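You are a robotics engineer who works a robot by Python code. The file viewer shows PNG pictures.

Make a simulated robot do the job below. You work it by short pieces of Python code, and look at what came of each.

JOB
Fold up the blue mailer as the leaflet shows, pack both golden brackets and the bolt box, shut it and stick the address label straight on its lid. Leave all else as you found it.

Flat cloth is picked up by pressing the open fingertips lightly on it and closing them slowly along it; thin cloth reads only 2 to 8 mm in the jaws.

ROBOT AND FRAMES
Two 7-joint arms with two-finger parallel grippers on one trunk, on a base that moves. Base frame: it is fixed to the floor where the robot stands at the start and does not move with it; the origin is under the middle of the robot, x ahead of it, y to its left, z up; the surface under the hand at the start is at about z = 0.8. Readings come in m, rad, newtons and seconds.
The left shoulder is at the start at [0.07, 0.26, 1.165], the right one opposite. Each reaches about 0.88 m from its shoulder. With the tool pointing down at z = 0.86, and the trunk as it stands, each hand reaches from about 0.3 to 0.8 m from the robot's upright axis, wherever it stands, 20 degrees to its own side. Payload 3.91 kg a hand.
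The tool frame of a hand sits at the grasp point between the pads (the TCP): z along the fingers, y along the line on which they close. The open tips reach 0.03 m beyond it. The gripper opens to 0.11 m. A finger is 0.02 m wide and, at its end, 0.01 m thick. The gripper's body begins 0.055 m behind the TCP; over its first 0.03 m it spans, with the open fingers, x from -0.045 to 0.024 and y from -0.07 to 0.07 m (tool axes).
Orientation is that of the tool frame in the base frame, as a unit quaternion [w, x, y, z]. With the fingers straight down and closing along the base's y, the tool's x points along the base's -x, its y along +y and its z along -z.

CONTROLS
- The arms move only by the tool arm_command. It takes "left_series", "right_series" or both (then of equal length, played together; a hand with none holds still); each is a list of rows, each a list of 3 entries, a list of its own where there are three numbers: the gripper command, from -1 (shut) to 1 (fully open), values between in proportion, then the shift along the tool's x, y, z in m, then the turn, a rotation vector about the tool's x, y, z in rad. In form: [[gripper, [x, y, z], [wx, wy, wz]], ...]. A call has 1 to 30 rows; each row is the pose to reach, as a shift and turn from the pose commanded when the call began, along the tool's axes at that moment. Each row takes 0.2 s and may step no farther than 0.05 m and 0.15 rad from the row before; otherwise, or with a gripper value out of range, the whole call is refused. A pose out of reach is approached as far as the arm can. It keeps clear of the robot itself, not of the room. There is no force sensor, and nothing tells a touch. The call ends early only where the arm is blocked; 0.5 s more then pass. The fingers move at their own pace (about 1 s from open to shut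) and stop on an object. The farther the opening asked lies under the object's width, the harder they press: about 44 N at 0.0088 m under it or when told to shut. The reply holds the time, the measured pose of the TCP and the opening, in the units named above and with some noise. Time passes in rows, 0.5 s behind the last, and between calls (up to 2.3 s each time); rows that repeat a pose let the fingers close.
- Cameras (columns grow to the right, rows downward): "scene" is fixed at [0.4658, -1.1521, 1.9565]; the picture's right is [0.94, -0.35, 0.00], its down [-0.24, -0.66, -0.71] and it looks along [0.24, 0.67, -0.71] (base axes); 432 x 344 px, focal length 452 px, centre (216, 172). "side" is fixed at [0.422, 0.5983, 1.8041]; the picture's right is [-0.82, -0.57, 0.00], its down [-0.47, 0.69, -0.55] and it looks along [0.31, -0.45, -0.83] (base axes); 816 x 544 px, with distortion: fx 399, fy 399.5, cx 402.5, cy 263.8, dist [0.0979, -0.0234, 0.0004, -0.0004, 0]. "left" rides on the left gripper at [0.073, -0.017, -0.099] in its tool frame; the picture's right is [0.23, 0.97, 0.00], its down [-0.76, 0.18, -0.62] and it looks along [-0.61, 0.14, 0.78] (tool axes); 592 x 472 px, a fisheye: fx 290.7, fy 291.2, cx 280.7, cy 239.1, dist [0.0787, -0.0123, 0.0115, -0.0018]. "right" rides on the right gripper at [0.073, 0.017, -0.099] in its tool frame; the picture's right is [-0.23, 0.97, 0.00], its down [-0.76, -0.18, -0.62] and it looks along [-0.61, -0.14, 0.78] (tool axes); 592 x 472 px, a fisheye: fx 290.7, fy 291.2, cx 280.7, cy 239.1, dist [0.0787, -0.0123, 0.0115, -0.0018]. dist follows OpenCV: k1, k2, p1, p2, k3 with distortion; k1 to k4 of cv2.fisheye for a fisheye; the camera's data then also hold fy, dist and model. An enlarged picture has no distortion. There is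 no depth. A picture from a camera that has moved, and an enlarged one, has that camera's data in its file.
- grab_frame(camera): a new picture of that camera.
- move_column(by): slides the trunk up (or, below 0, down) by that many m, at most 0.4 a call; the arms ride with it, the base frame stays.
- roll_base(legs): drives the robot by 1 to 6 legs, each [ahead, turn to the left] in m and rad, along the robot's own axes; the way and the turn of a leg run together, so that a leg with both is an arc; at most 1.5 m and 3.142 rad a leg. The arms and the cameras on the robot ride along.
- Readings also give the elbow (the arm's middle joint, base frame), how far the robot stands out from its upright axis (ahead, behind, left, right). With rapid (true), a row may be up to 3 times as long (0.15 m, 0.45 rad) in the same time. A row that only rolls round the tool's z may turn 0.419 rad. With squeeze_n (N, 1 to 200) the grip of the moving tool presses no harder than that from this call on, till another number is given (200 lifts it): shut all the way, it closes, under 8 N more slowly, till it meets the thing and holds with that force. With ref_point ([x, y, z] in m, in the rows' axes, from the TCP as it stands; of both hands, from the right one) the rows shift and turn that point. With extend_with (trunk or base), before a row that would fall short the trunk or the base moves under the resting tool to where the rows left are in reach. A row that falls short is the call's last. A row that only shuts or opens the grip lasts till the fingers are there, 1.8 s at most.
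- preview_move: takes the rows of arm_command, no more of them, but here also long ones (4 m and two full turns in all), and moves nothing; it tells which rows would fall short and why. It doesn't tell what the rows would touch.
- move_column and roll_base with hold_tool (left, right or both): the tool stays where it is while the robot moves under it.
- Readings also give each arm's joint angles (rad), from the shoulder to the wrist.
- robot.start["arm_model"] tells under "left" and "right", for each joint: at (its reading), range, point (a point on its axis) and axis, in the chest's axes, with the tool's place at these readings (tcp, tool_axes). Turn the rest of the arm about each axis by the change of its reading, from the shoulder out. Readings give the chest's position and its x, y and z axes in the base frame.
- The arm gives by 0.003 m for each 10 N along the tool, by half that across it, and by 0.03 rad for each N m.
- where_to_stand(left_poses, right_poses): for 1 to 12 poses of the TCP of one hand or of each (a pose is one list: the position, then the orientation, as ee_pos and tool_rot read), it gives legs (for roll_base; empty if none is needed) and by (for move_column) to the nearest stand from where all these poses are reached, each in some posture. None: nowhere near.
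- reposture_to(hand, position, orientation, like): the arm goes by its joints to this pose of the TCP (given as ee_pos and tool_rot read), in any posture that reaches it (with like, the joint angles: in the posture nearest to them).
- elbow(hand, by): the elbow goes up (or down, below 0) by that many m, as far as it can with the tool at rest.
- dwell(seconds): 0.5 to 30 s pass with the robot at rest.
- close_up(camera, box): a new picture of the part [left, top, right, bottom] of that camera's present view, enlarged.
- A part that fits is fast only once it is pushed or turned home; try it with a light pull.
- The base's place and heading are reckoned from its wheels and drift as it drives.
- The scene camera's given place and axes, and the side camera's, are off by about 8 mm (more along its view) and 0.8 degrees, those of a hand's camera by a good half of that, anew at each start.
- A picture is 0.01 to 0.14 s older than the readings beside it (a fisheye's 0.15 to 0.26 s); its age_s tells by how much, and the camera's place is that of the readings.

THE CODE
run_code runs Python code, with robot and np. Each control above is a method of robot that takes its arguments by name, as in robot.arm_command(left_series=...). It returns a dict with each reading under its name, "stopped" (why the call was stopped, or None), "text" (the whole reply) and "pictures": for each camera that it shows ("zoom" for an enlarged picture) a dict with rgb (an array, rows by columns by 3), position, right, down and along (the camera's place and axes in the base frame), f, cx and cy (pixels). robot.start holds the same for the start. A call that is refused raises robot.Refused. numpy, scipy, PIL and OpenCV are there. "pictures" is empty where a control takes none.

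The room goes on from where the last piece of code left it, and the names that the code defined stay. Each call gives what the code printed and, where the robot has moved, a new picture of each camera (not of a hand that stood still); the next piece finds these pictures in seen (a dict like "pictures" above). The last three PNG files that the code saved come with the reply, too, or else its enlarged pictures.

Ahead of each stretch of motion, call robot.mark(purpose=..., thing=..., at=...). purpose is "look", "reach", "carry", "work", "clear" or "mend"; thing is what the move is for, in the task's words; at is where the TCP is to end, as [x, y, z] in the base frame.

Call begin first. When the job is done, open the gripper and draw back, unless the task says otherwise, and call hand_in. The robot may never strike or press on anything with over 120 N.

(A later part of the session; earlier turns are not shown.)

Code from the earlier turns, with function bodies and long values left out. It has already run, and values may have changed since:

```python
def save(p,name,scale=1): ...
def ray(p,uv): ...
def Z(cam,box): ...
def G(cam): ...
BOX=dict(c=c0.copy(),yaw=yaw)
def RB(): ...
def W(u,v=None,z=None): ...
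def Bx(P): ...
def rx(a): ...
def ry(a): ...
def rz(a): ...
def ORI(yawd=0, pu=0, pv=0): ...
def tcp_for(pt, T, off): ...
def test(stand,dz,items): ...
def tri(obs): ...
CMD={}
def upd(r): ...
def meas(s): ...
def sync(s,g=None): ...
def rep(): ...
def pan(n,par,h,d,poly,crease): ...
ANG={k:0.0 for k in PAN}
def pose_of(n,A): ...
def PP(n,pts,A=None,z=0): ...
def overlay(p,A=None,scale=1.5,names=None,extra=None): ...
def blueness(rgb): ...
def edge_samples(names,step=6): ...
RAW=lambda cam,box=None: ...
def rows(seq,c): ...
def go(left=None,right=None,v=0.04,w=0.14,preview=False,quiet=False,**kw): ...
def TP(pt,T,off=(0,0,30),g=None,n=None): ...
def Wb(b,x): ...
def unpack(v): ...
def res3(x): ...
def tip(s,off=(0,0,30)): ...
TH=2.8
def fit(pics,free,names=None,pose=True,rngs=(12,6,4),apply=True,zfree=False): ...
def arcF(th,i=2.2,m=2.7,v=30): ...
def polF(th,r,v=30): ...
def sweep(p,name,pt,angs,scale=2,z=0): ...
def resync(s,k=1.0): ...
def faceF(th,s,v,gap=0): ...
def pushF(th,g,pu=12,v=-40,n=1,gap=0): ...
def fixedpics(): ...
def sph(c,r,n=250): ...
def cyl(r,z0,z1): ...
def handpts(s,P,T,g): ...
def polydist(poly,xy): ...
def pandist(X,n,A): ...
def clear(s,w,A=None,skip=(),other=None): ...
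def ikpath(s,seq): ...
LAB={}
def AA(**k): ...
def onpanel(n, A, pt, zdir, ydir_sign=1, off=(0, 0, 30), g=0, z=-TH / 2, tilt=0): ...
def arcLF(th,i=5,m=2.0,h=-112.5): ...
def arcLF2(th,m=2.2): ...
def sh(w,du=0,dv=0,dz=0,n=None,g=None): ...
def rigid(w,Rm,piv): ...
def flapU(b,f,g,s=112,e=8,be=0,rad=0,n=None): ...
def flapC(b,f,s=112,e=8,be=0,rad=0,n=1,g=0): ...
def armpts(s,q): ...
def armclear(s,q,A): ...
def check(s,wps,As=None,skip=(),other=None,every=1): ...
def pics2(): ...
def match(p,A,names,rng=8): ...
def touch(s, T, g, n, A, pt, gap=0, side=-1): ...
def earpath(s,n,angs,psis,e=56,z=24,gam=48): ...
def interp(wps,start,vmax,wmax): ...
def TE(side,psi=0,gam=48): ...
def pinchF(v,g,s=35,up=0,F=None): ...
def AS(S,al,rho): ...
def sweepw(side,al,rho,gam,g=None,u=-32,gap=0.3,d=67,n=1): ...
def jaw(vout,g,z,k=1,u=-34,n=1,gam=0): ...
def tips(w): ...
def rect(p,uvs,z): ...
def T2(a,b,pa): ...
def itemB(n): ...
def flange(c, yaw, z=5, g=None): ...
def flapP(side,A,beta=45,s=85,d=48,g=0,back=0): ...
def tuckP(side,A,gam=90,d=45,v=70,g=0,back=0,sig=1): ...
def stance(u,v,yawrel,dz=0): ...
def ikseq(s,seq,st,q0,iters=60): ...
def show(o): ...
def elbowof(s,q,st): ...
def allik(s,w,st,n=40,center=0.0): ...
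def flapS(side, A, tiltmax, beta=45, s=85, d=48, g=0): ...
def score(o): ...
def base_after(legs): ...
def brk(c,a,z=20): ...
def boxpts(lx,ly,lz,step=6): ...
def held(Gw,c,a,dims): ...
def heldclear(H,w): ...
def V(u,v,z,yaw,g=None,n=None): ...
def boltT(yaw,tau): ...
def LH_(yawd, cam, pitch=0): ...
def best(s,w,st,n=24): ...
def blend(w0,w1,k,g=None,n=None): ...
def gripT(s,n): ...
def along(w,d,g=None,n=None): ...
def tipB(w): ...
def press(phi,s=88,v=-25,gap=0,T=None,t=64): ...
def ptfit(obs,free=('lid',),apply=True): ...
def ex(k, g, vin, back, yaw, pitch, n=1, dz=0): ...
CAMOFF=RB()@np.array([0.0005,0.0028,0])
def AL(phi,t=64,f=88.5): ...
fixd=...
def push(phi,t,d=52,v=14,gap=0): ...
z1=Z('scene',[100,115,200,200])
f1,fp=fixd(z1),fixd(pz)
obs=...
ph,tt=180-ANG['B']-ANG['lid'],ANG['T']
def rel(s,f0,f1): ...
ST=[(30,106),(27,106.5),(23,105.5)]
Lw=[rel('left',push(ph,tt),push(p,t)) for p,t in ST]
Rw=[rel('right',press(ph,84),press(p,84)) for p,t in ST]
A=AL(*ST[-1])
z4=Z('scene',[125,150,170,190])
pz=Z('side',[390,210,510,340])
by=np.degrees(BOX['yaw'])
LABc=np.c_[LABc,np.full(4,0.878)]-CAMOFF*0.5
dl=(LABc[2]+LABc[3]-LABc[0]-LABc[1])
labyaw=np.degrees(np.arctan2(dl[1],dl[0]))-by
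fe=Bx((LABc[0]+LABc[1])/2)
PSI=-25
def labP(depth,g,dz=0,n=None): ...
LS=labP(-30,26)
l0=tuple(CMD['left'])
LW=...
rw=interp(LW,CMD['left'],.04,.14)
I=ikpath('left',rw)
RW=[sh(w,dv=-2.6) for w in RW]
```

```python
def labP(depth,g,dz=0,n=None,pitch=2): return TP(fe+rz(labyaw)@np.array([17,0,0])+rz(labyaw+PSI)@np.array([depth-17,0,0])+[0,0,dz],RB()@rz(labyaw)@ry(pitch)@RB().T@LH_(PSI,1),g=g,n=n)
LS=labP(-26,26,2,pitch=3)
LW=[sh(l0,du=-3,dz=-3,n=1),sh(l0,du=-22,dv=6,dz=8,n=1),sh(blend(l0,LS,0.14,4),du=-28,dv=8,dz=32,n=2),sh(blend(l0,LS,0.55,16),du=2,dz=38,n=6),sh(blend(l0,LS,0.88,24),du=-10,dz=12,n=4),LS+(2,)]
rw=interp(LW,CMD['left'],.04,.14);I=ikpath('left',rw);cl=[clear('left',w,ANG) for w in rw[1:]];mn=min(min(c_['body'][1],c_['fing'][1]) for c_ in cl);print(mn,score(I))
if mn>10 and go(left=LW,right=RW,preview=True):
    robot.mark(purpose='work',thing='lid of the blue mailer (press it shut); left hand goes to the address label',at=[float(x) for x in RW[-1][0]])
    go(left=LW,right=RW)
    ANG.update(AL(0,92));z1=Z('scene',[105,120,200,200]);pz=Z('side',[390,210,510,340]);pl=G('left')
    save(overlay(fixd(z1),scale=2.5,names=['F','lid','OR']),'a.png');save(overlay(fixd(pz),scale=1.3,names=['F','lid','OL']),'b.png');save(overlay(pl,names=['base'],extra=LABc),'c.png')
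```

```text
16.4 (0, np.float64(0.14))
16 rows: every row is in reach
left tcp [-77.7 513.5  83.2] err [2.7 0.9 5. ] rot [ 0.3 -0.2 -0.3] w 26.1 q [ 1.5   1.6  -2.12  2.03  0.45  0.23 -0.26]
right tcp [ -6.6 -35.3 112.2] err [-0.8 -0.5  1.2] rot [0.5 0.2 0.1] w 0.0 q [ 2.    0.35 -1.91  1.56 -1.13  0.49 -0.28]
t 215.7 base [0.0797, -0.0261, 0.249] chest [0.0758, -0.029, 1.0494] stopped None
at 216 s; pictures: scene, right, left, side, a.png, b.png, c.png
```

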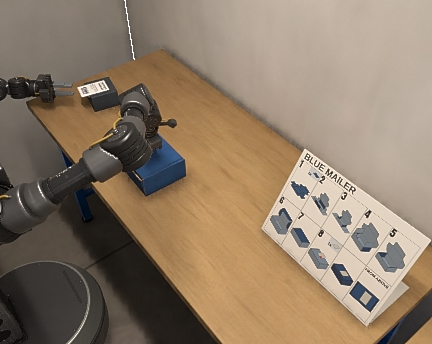

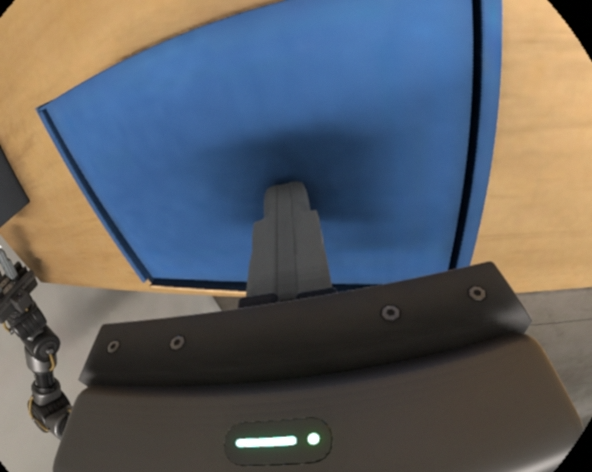

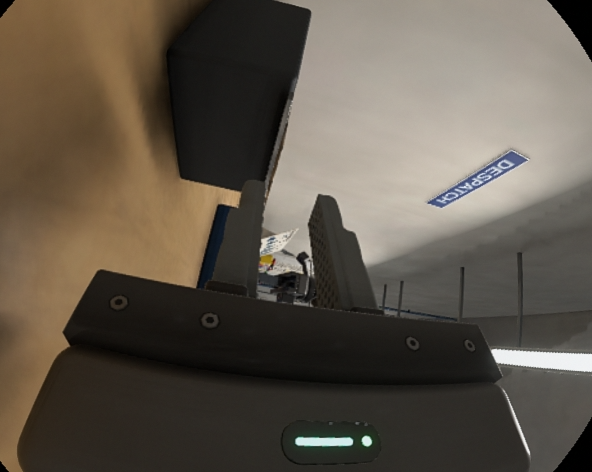

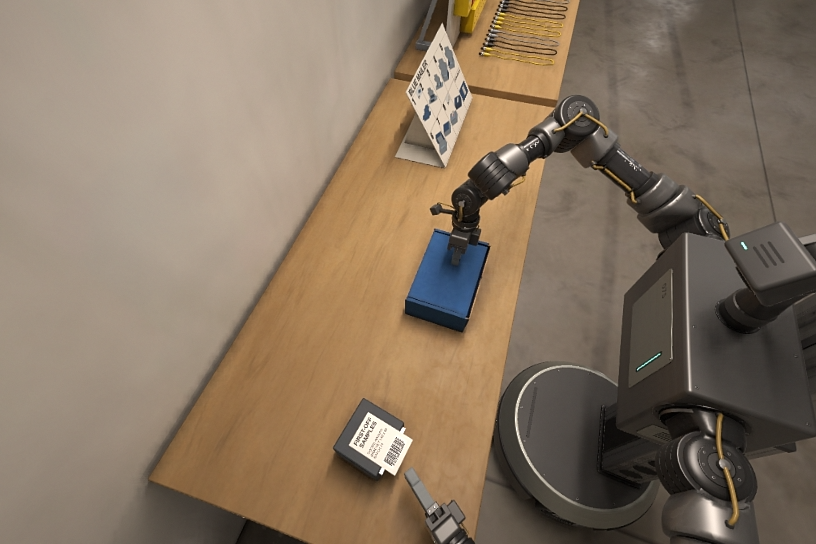

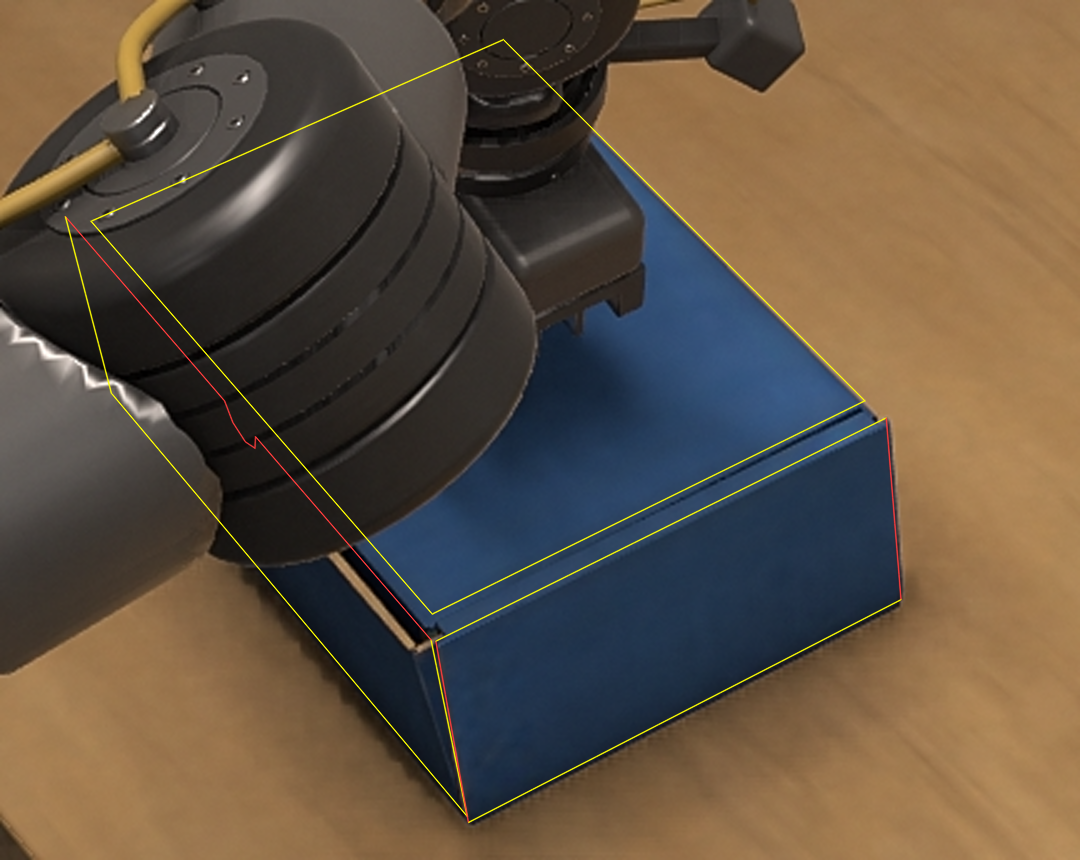

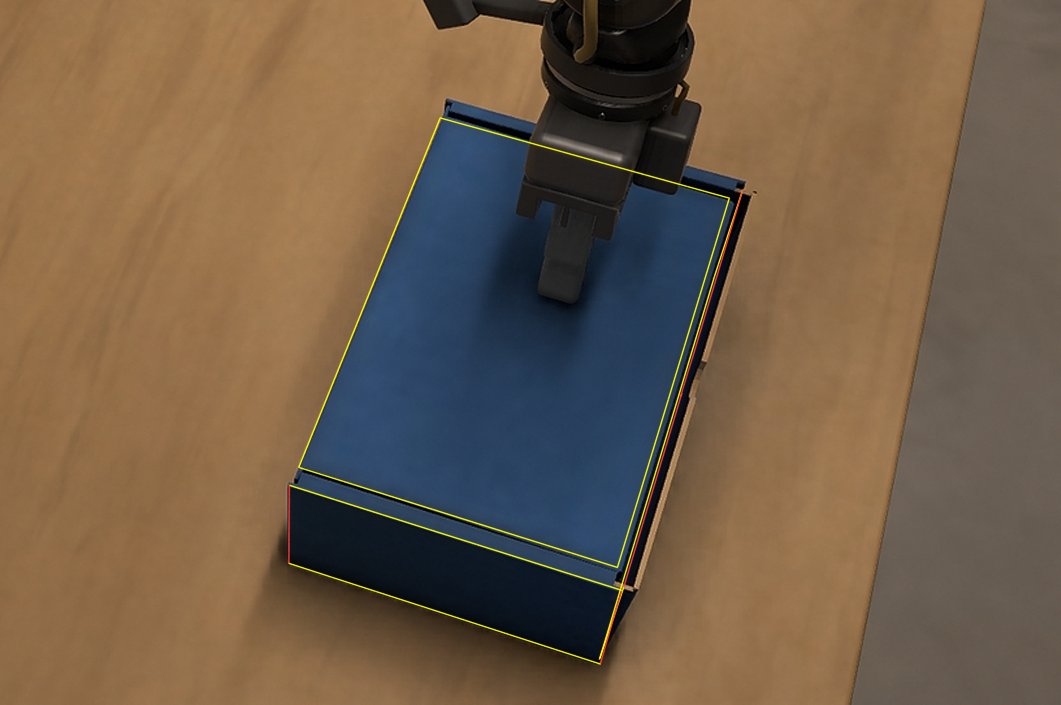

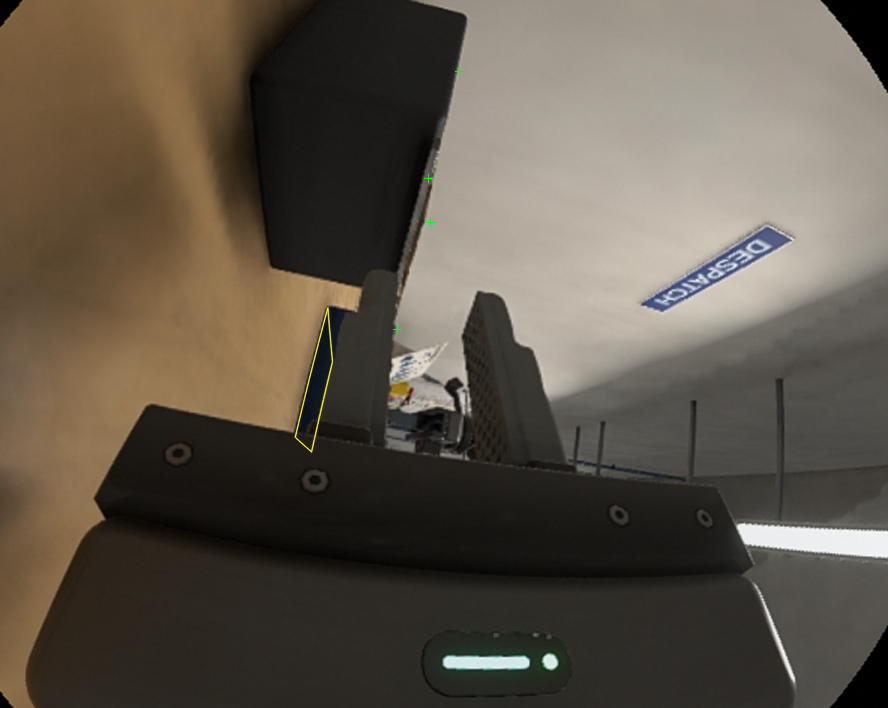

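```python
resync('left')
RWT=TP((45,-80,128),ORI(180,0,14),g=0)
robot.mark(purpose='clear',thing='lid of the blue mailer',at=[float(x) for x in RWT[0]])
r0=tuple(CMD['right'])
go(right=[sh(r0,dz=12,n=1),sh(r0,du=8,dv=-8,dz=32,n=1),RWT+(2,)])
z1=Z('scene',[105,120,200,200]);pz=Z('side',[390,210,510,340]);plz=Z('left',[200,40,380,260])
save(overlay(fixd(z1),scale=2.5,names=['F','lid','OR']),'a.png');save(overlay(fixd(pz),scale=1.3,names=['F','lid','OL']),'b.png');save(overlay(plz,names=['base'],extra=LABc),'c.png')
```

```text
left tcp [-77.7 513.8  83.2] err [-0.   0.2  0. ] rot [ 0.3 -0.2 -0.3] w 26.1 q [ 1.5   1.6  -2.12  2.03  0.45  0.23 -0.26]
right tcp [ 42.4 -86.  156.7] err [-2.6  1.3 -0.4] rot [0.5 0.2 0.1] w 0.0 q [ 2.08  0.32 -2.03  1.27 -1.2   0.69 -0.56]
t 217.1 base [0.0797, -0.0261, 0.249] chest [0.0758, -0.0288, 1.0494] stopped None
at 217 s; pictures: scene, right, side, a.png, b.png, c.png
```

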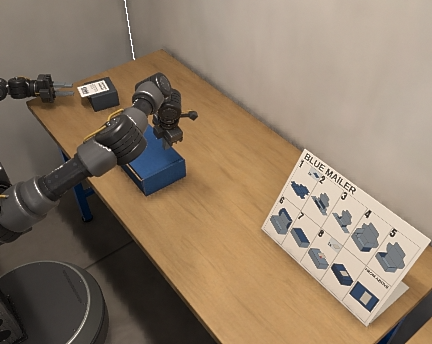

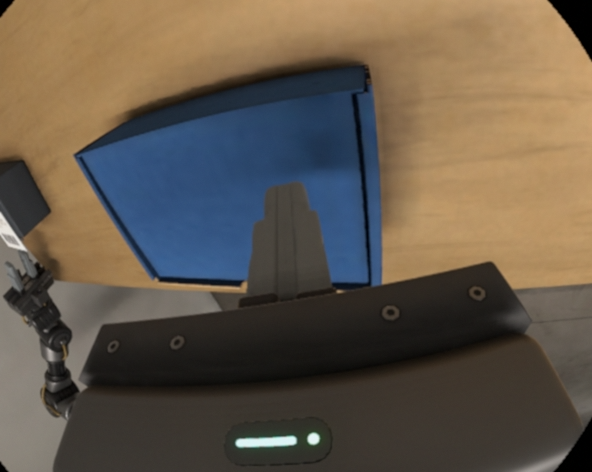

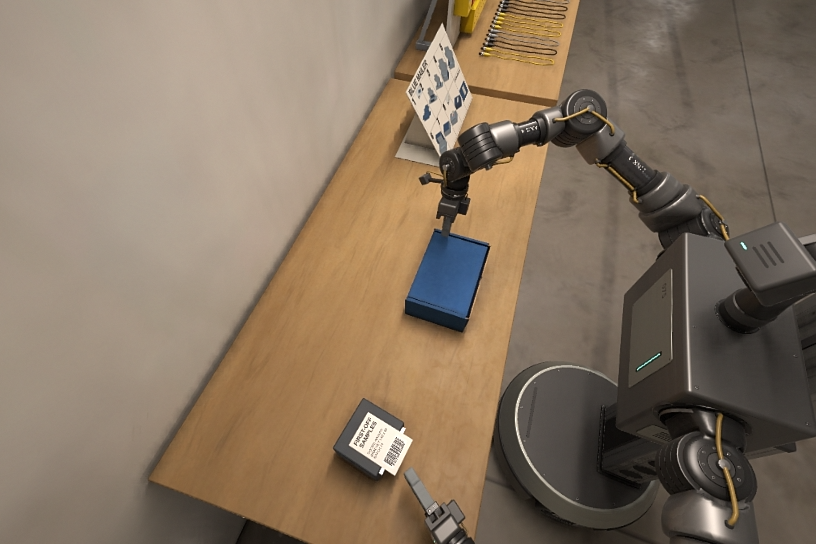

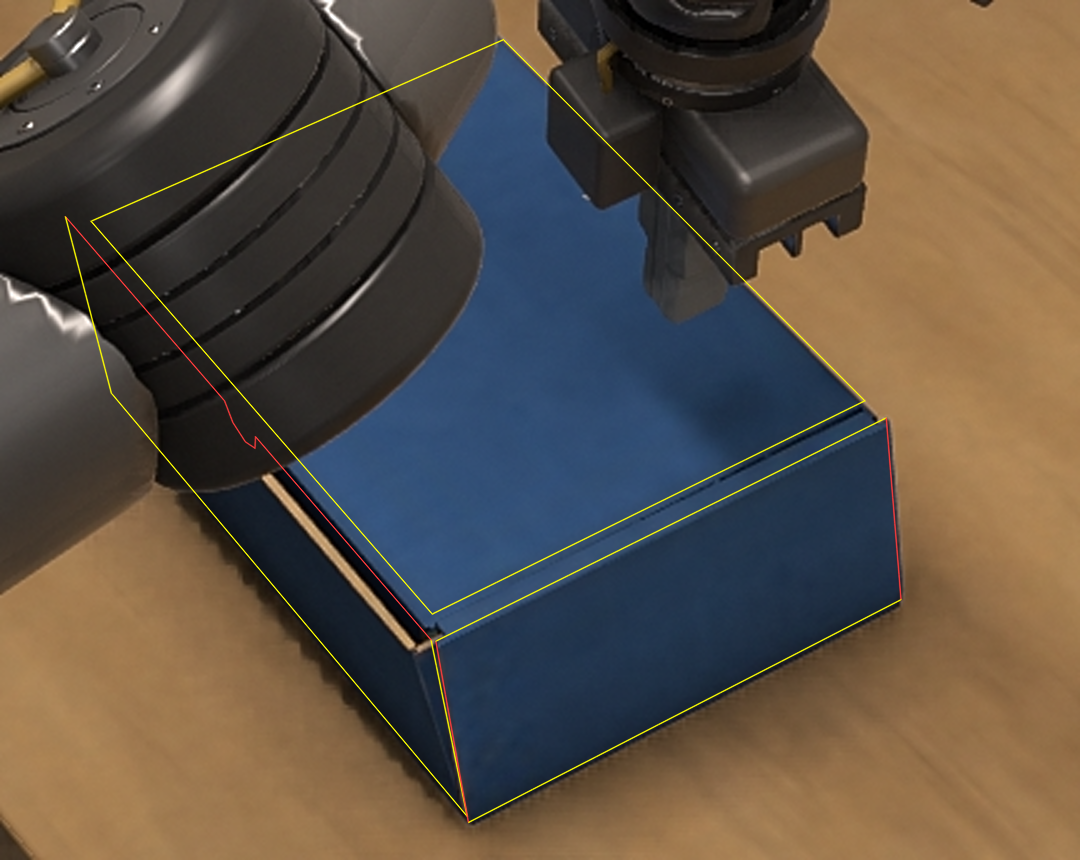

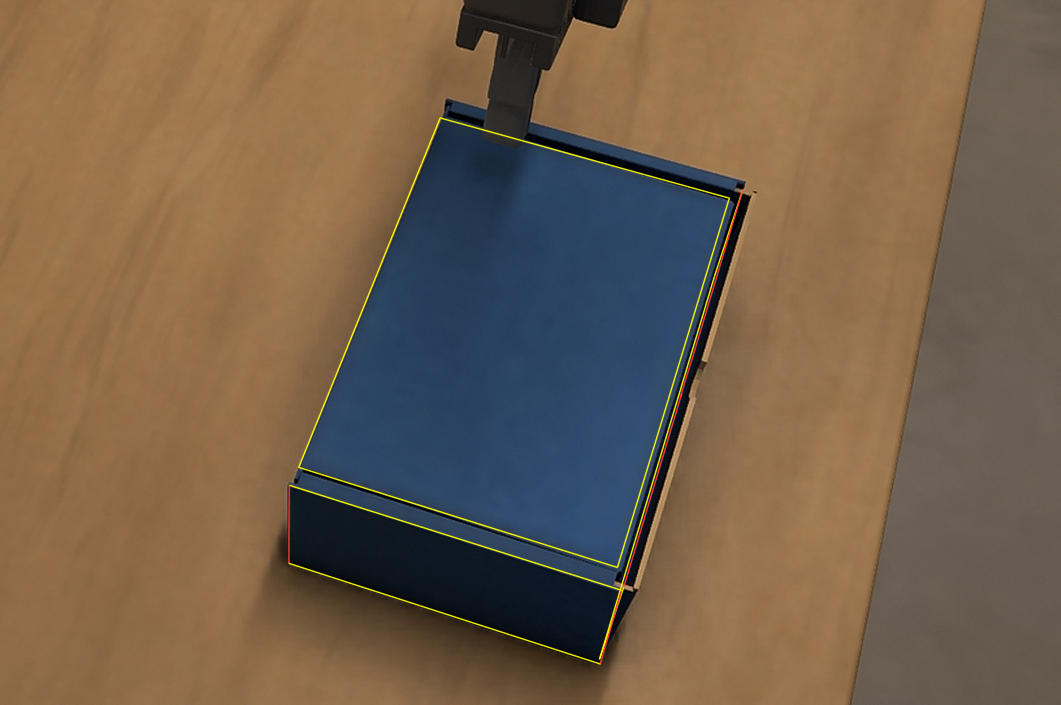

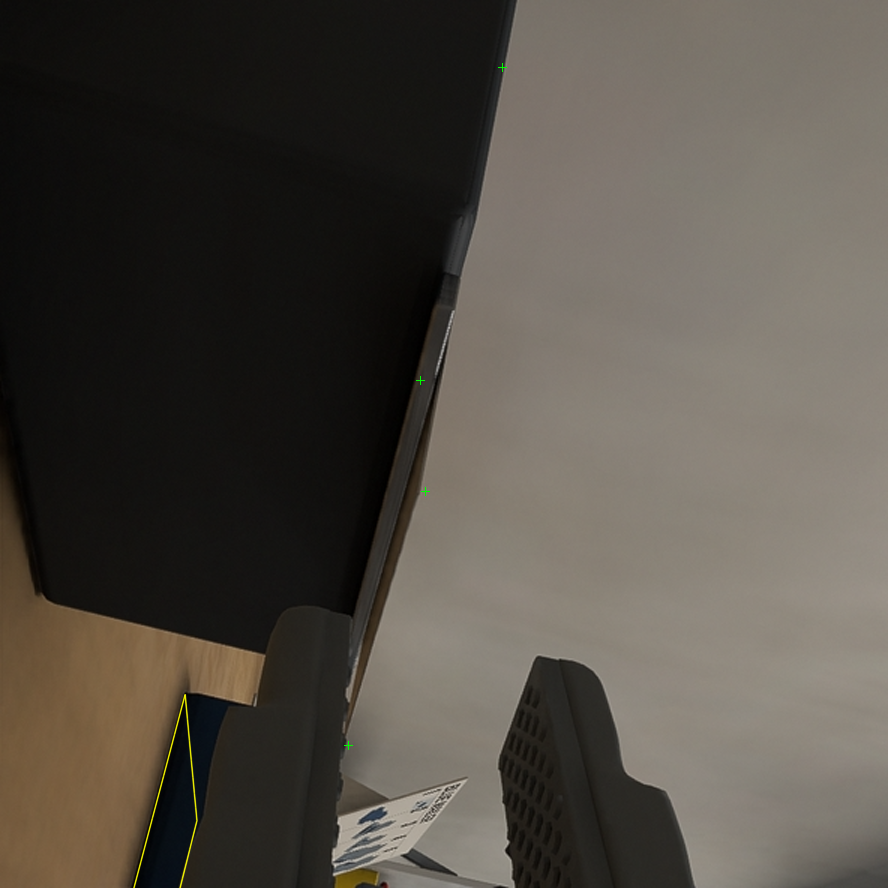

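```python
GLb=labP(17,0,0,pitch=1)
robot.mark(purpose='reach',thing='address label',at=[float(x) for x in GLb[0]])
LW=[labP(-5,22,0.5,n=1,pitch=2),labP(14,16,0,n=1,pitch=1),labP(17,10,0,n=1,pitch=1),GLb+(1,)]
go(left=LW)
plz=Z('left',[200,40,380,260]);pz=Z('side',[325,390,465,510]);z1=Z('scene',[50,68,125,118])
save(plz,'a.png',1.3);save(overlay(fixd(pz),names=['base'],extra=LABc),'b.png');save(z1,'c.png',2.5)
```

```text
left tcp [-44.8 488.6  72.7] err [ 0.2  0.4 -2.6] rot [ 0.2 -0.1 -0.4] w 0.0 q [ 1.46  1.46 -2.13  1.97  0.56  0.16 -0.26]
right tcp [ 42.7 -86.3 157. ] err [-2.3  1.  -0.1] rot [0.5 0.2 0.1] w 0.0 q [ 2.08  0.32 -2.03  1.27 -1.2   0.69 -0.56]
t 219.0 base [0.0797, -0.026, 0.249] chest [0.076, -0.029, 1.0494] stopped None
at 219 s; pictures: scene, left, side, a.png, b.png, c.png
```

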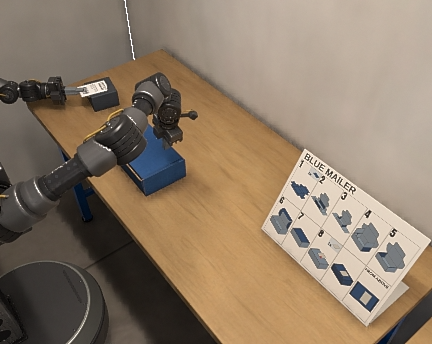

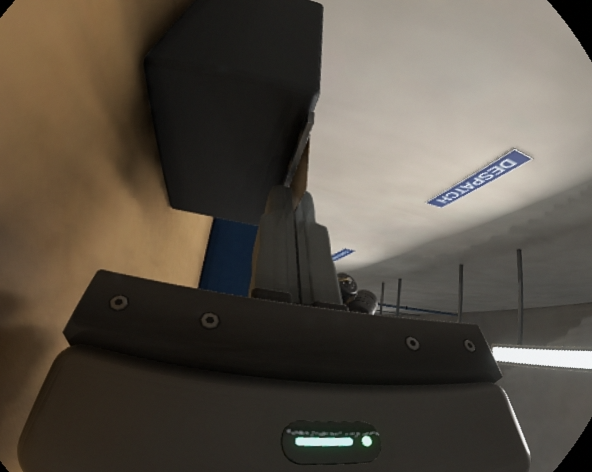

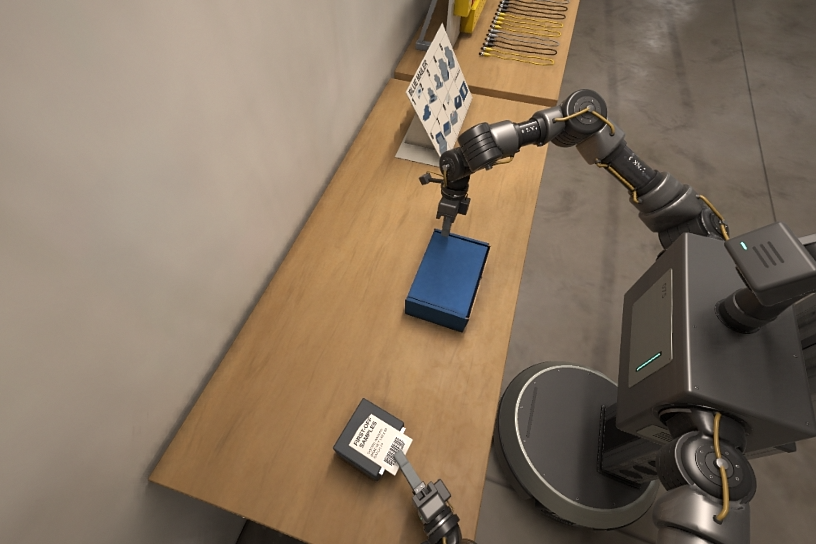

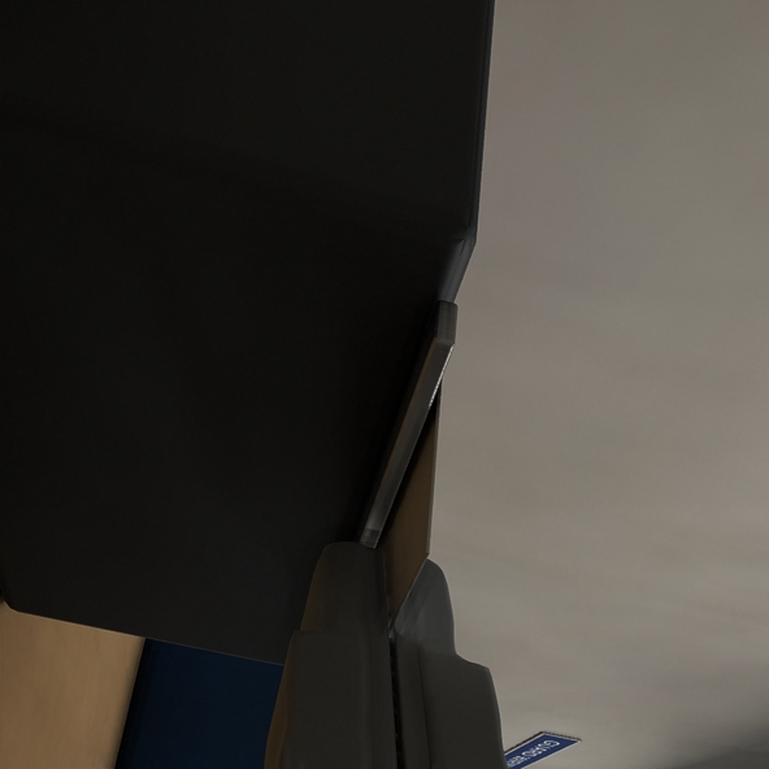

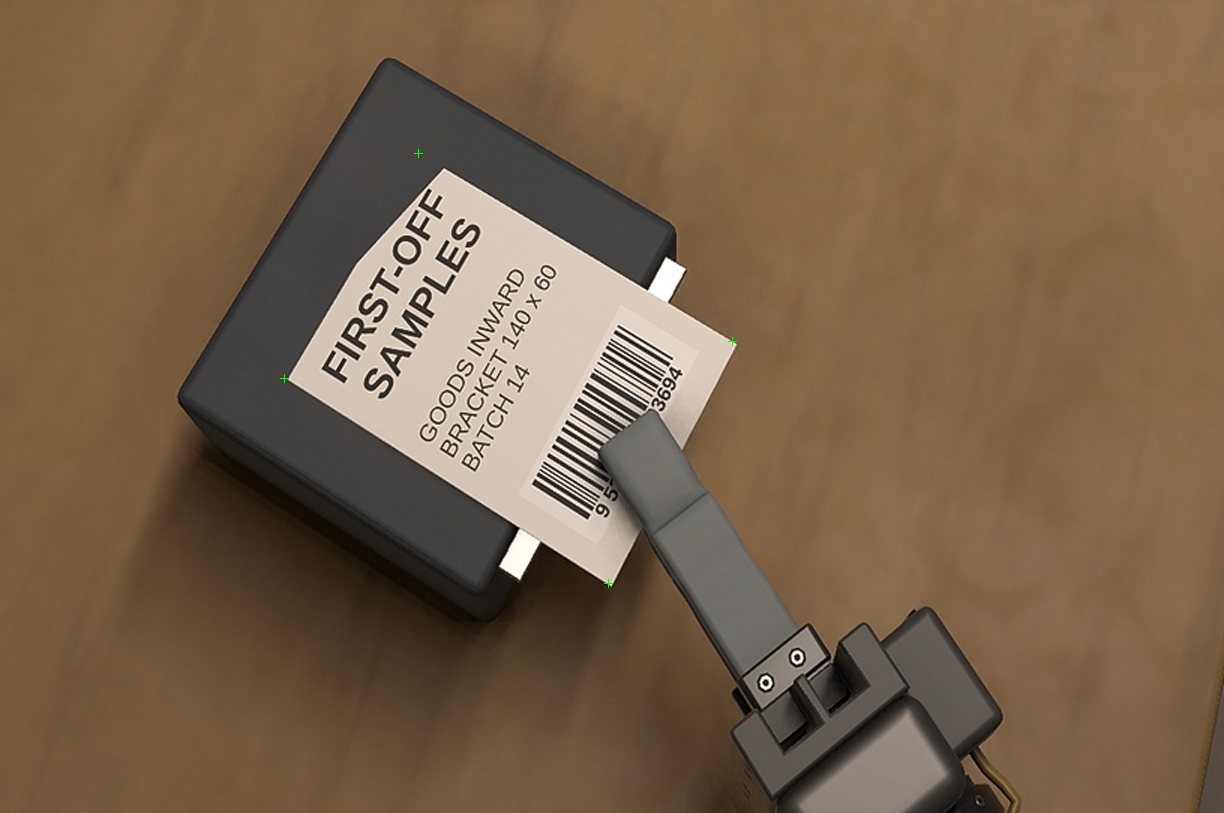

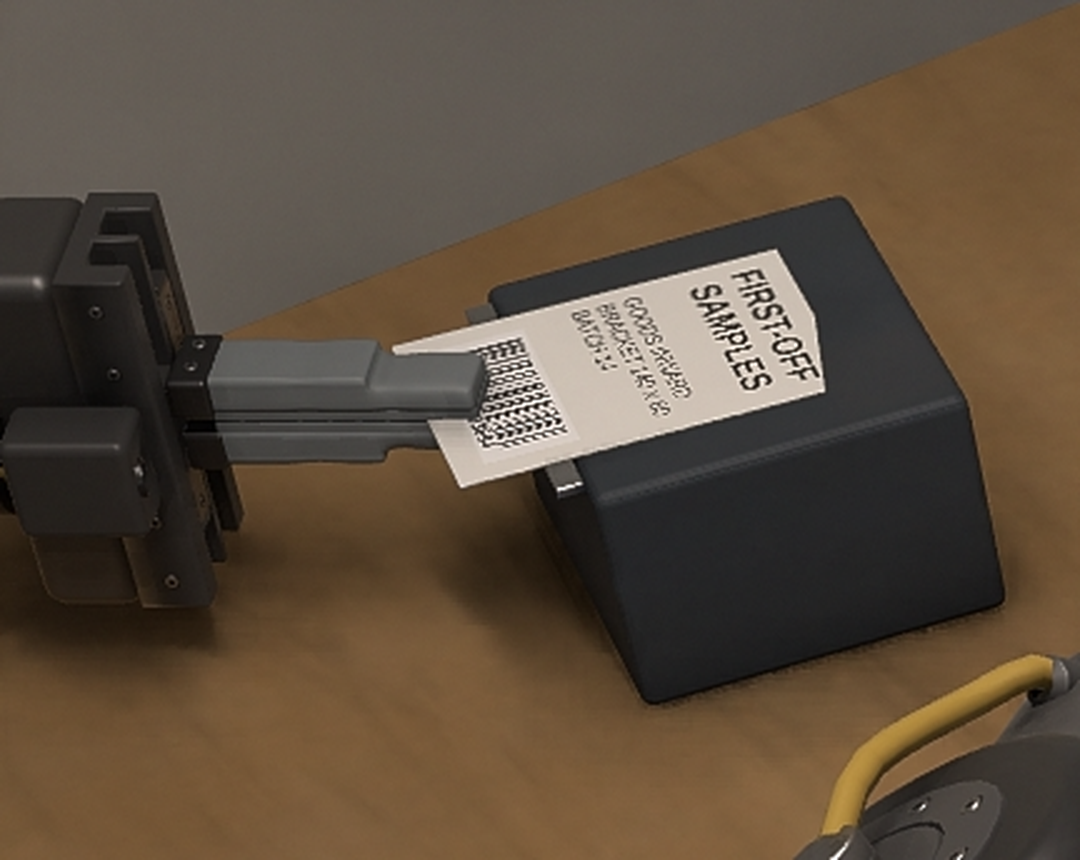

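```python
GL0=(meas('left')[0].copy(),meas('left')[1].copy())
robot.mark(purpose='carry',thing='address label to the lid',at=[float(x) for x in W(-62,-10,100)])
ax_=rz(labyaw)@np.array([1.,0,0])
l0=tuple(CMD['left'])
def off(w,back,up,n=1): return sh(w,du=-back*ax_[0],dv=-back*ax_[1],dz=up,n=n)
l1=labP(17,0,0,pitch=0)
go(left=[off(l1,3,4),off(l1,12,12),off(l1,26,26),off(l1,36,42)])
pl=G('left');pz2=Z('side',[325,390,465,510]);z2=Z('scene',[45,58,125,118])
save(pl,'a.png',1.5);save(overlay(fixd(pz2),names=['base'],extra=LABc),'b.png');save(z2,'c.png',2.5)
```

```text
left tcp [-82.1 495.2 113.6] err [-1.5  1.1 -3.2] rot [ 0.5  0.2 -0.2] w 0.0 q [ 1.51  1.62 -2.05  2.11  0.42  0.17 -0.28]
right tcp [ 42.8 -86.3 156.9] err [-2.2  1.  -0.2] rot [0.5 0.2 0.1] w 0.0 q [ 2.08  0.32 -2.03  1.27 -1.2   0.69 -0.56]
t 220.3 base [0.0797, -0.026, 0.249] chest [0.0761, -0.0289, 1.0493] stopped None
at 220 s; pictures: scene, left, side, a.png, b.png, c.png
```

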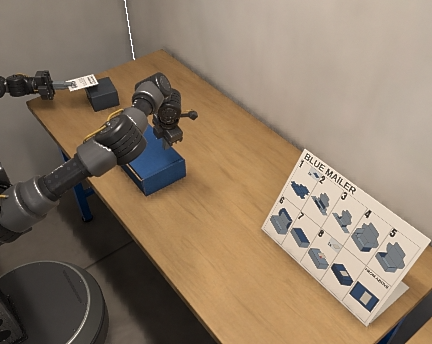

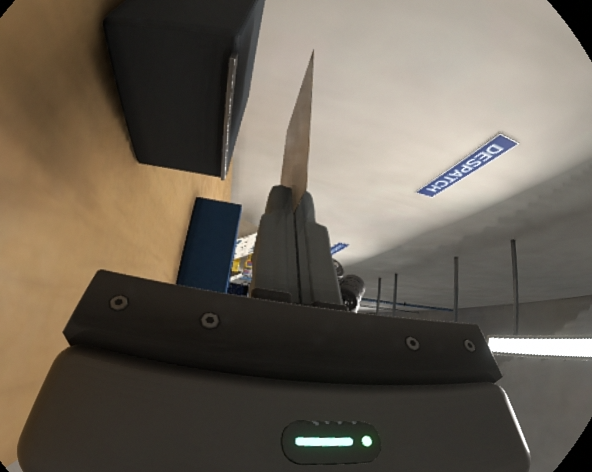

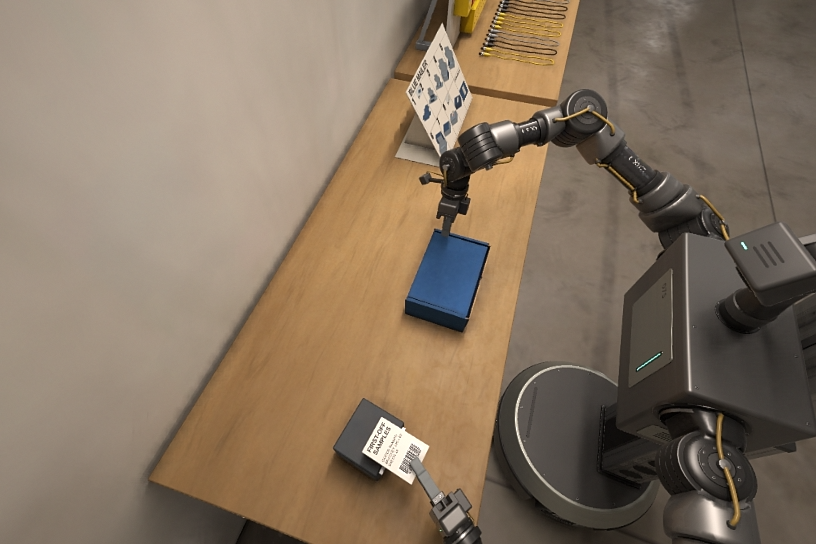

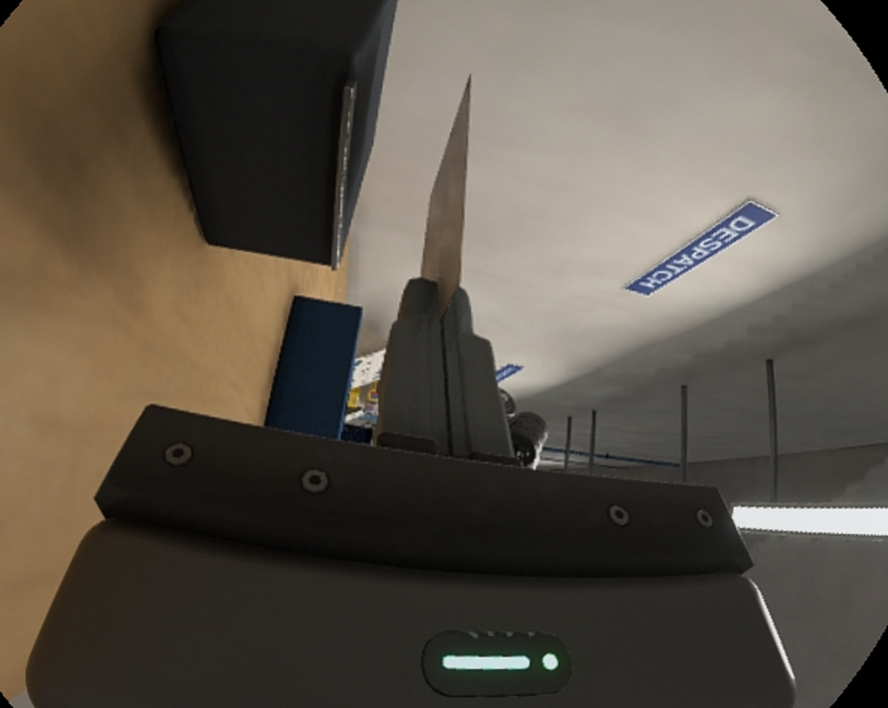

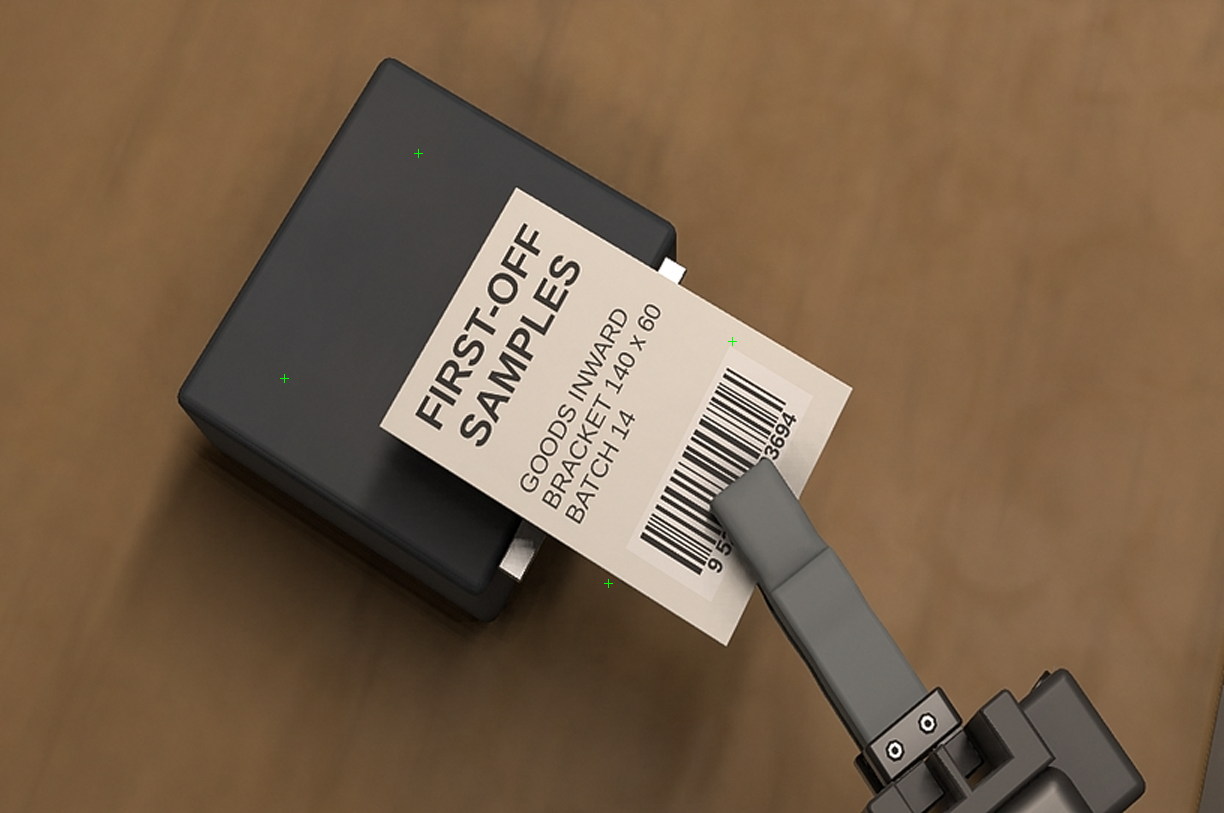

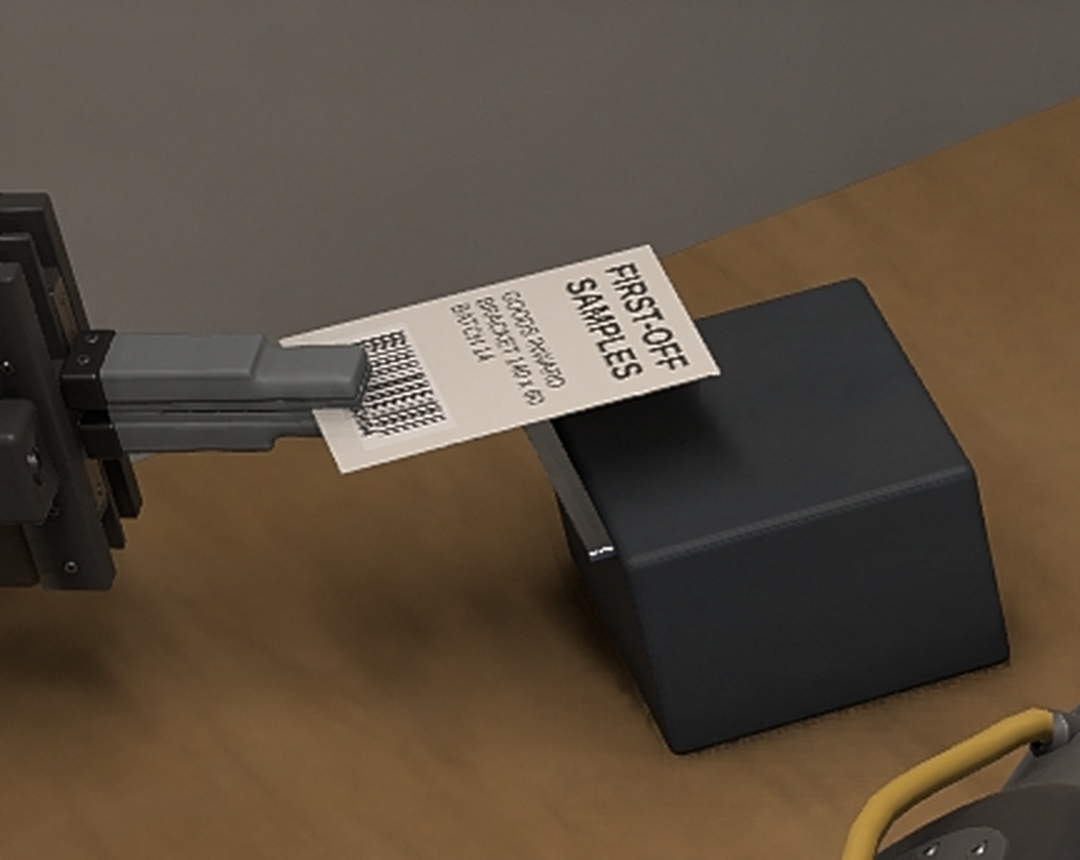

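```python
fs,fz=fixd(pz2),fixd(z2)
cs=[((853,388),(343,473)),((727,646),(279,341)),((380,427),(650,244)),((516,187),(720,375))]  # fr, fl, bl, br
LC=[]
for a_,b_ in cs:
    X,e=tri([(fs,np.array(a_)/1.5),(fz,np.array(b_)/2.5)]);LC.append(X);print(Bx(X).round(1),e)
LC=np.array(LC);Pm,Tm=meas('left');Ht=(LC-Pm)@Tm*1000;print('in tool',Ht.round(1).tolist())
H0=(LABc-GL0[0])@GL0[1]*1000;print('at grip',H0.round(1).tolist())
for Hh in(Ht,H0):
    d=Hh[2]+Hh[3]-Hh[0]-Hh[1];d2=Hh[1]+Hh[2]-Hh[0]-Hh[3];print('axis',np.degrees(np.arctan2(d[0],d[2])).round(2),(np.degrees(np.arctan2(d2[0],d2[2]))-90).round(2),Hh.mean(0).round(1))
# hand camera: corners on the pads' plane
def onplane(p,uv,P0,n):
    d=ray(p,np.array(uv,float))[0];o=np.array(p['position']);return o+d*((P0-o)@n)/(d@n)
for uv in((470,74),(430,197)): print('cam',((onplane(pl,np.array(uv)/1.5,Pm,Tm[:,1])-Pm)@Tm*1000).round(1))
lf=Z('scene',[350,272,392,304]);save(lf,'a.png',2.5)
pzb=Z('side',[395,220,500,340]);save(pzb,'b.png',1.5);prb=Z('right',[60,50,400,310]);save(prb,'c.png',1.5)
```

```text
[-82.2 443.8 114.5] [0.0, 0.0]
[-69.8 518.9 115.3] [0.2, 0.2]
[ 43.  500.  114.9] [0.1, 0.1]
[ 30.2 424.6 113.3] [0.4, 0.4]
in tool [[-42.4, 1.4, 29.2], [26.5, 1.5, -3.4], [75.3, 1.7, 100.0], [6.1, 0.7, 132.5]]
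at grip [[-41.9, 2.4, 30.9], [26.8, 2.2, -1.6], [75.6, 4.1, 101.2], [6.6, 4.3, 133.4]]
axis 25.18 25.28 [16.4  1.3 64.6]
axis 25.35 25.21 [16.8  3.3 66. ]
cam [75.4 -0.  90.7]
cam [ 10.    0.  123.2]
at 220 s; pictures: a.png, b.png, c.png
```

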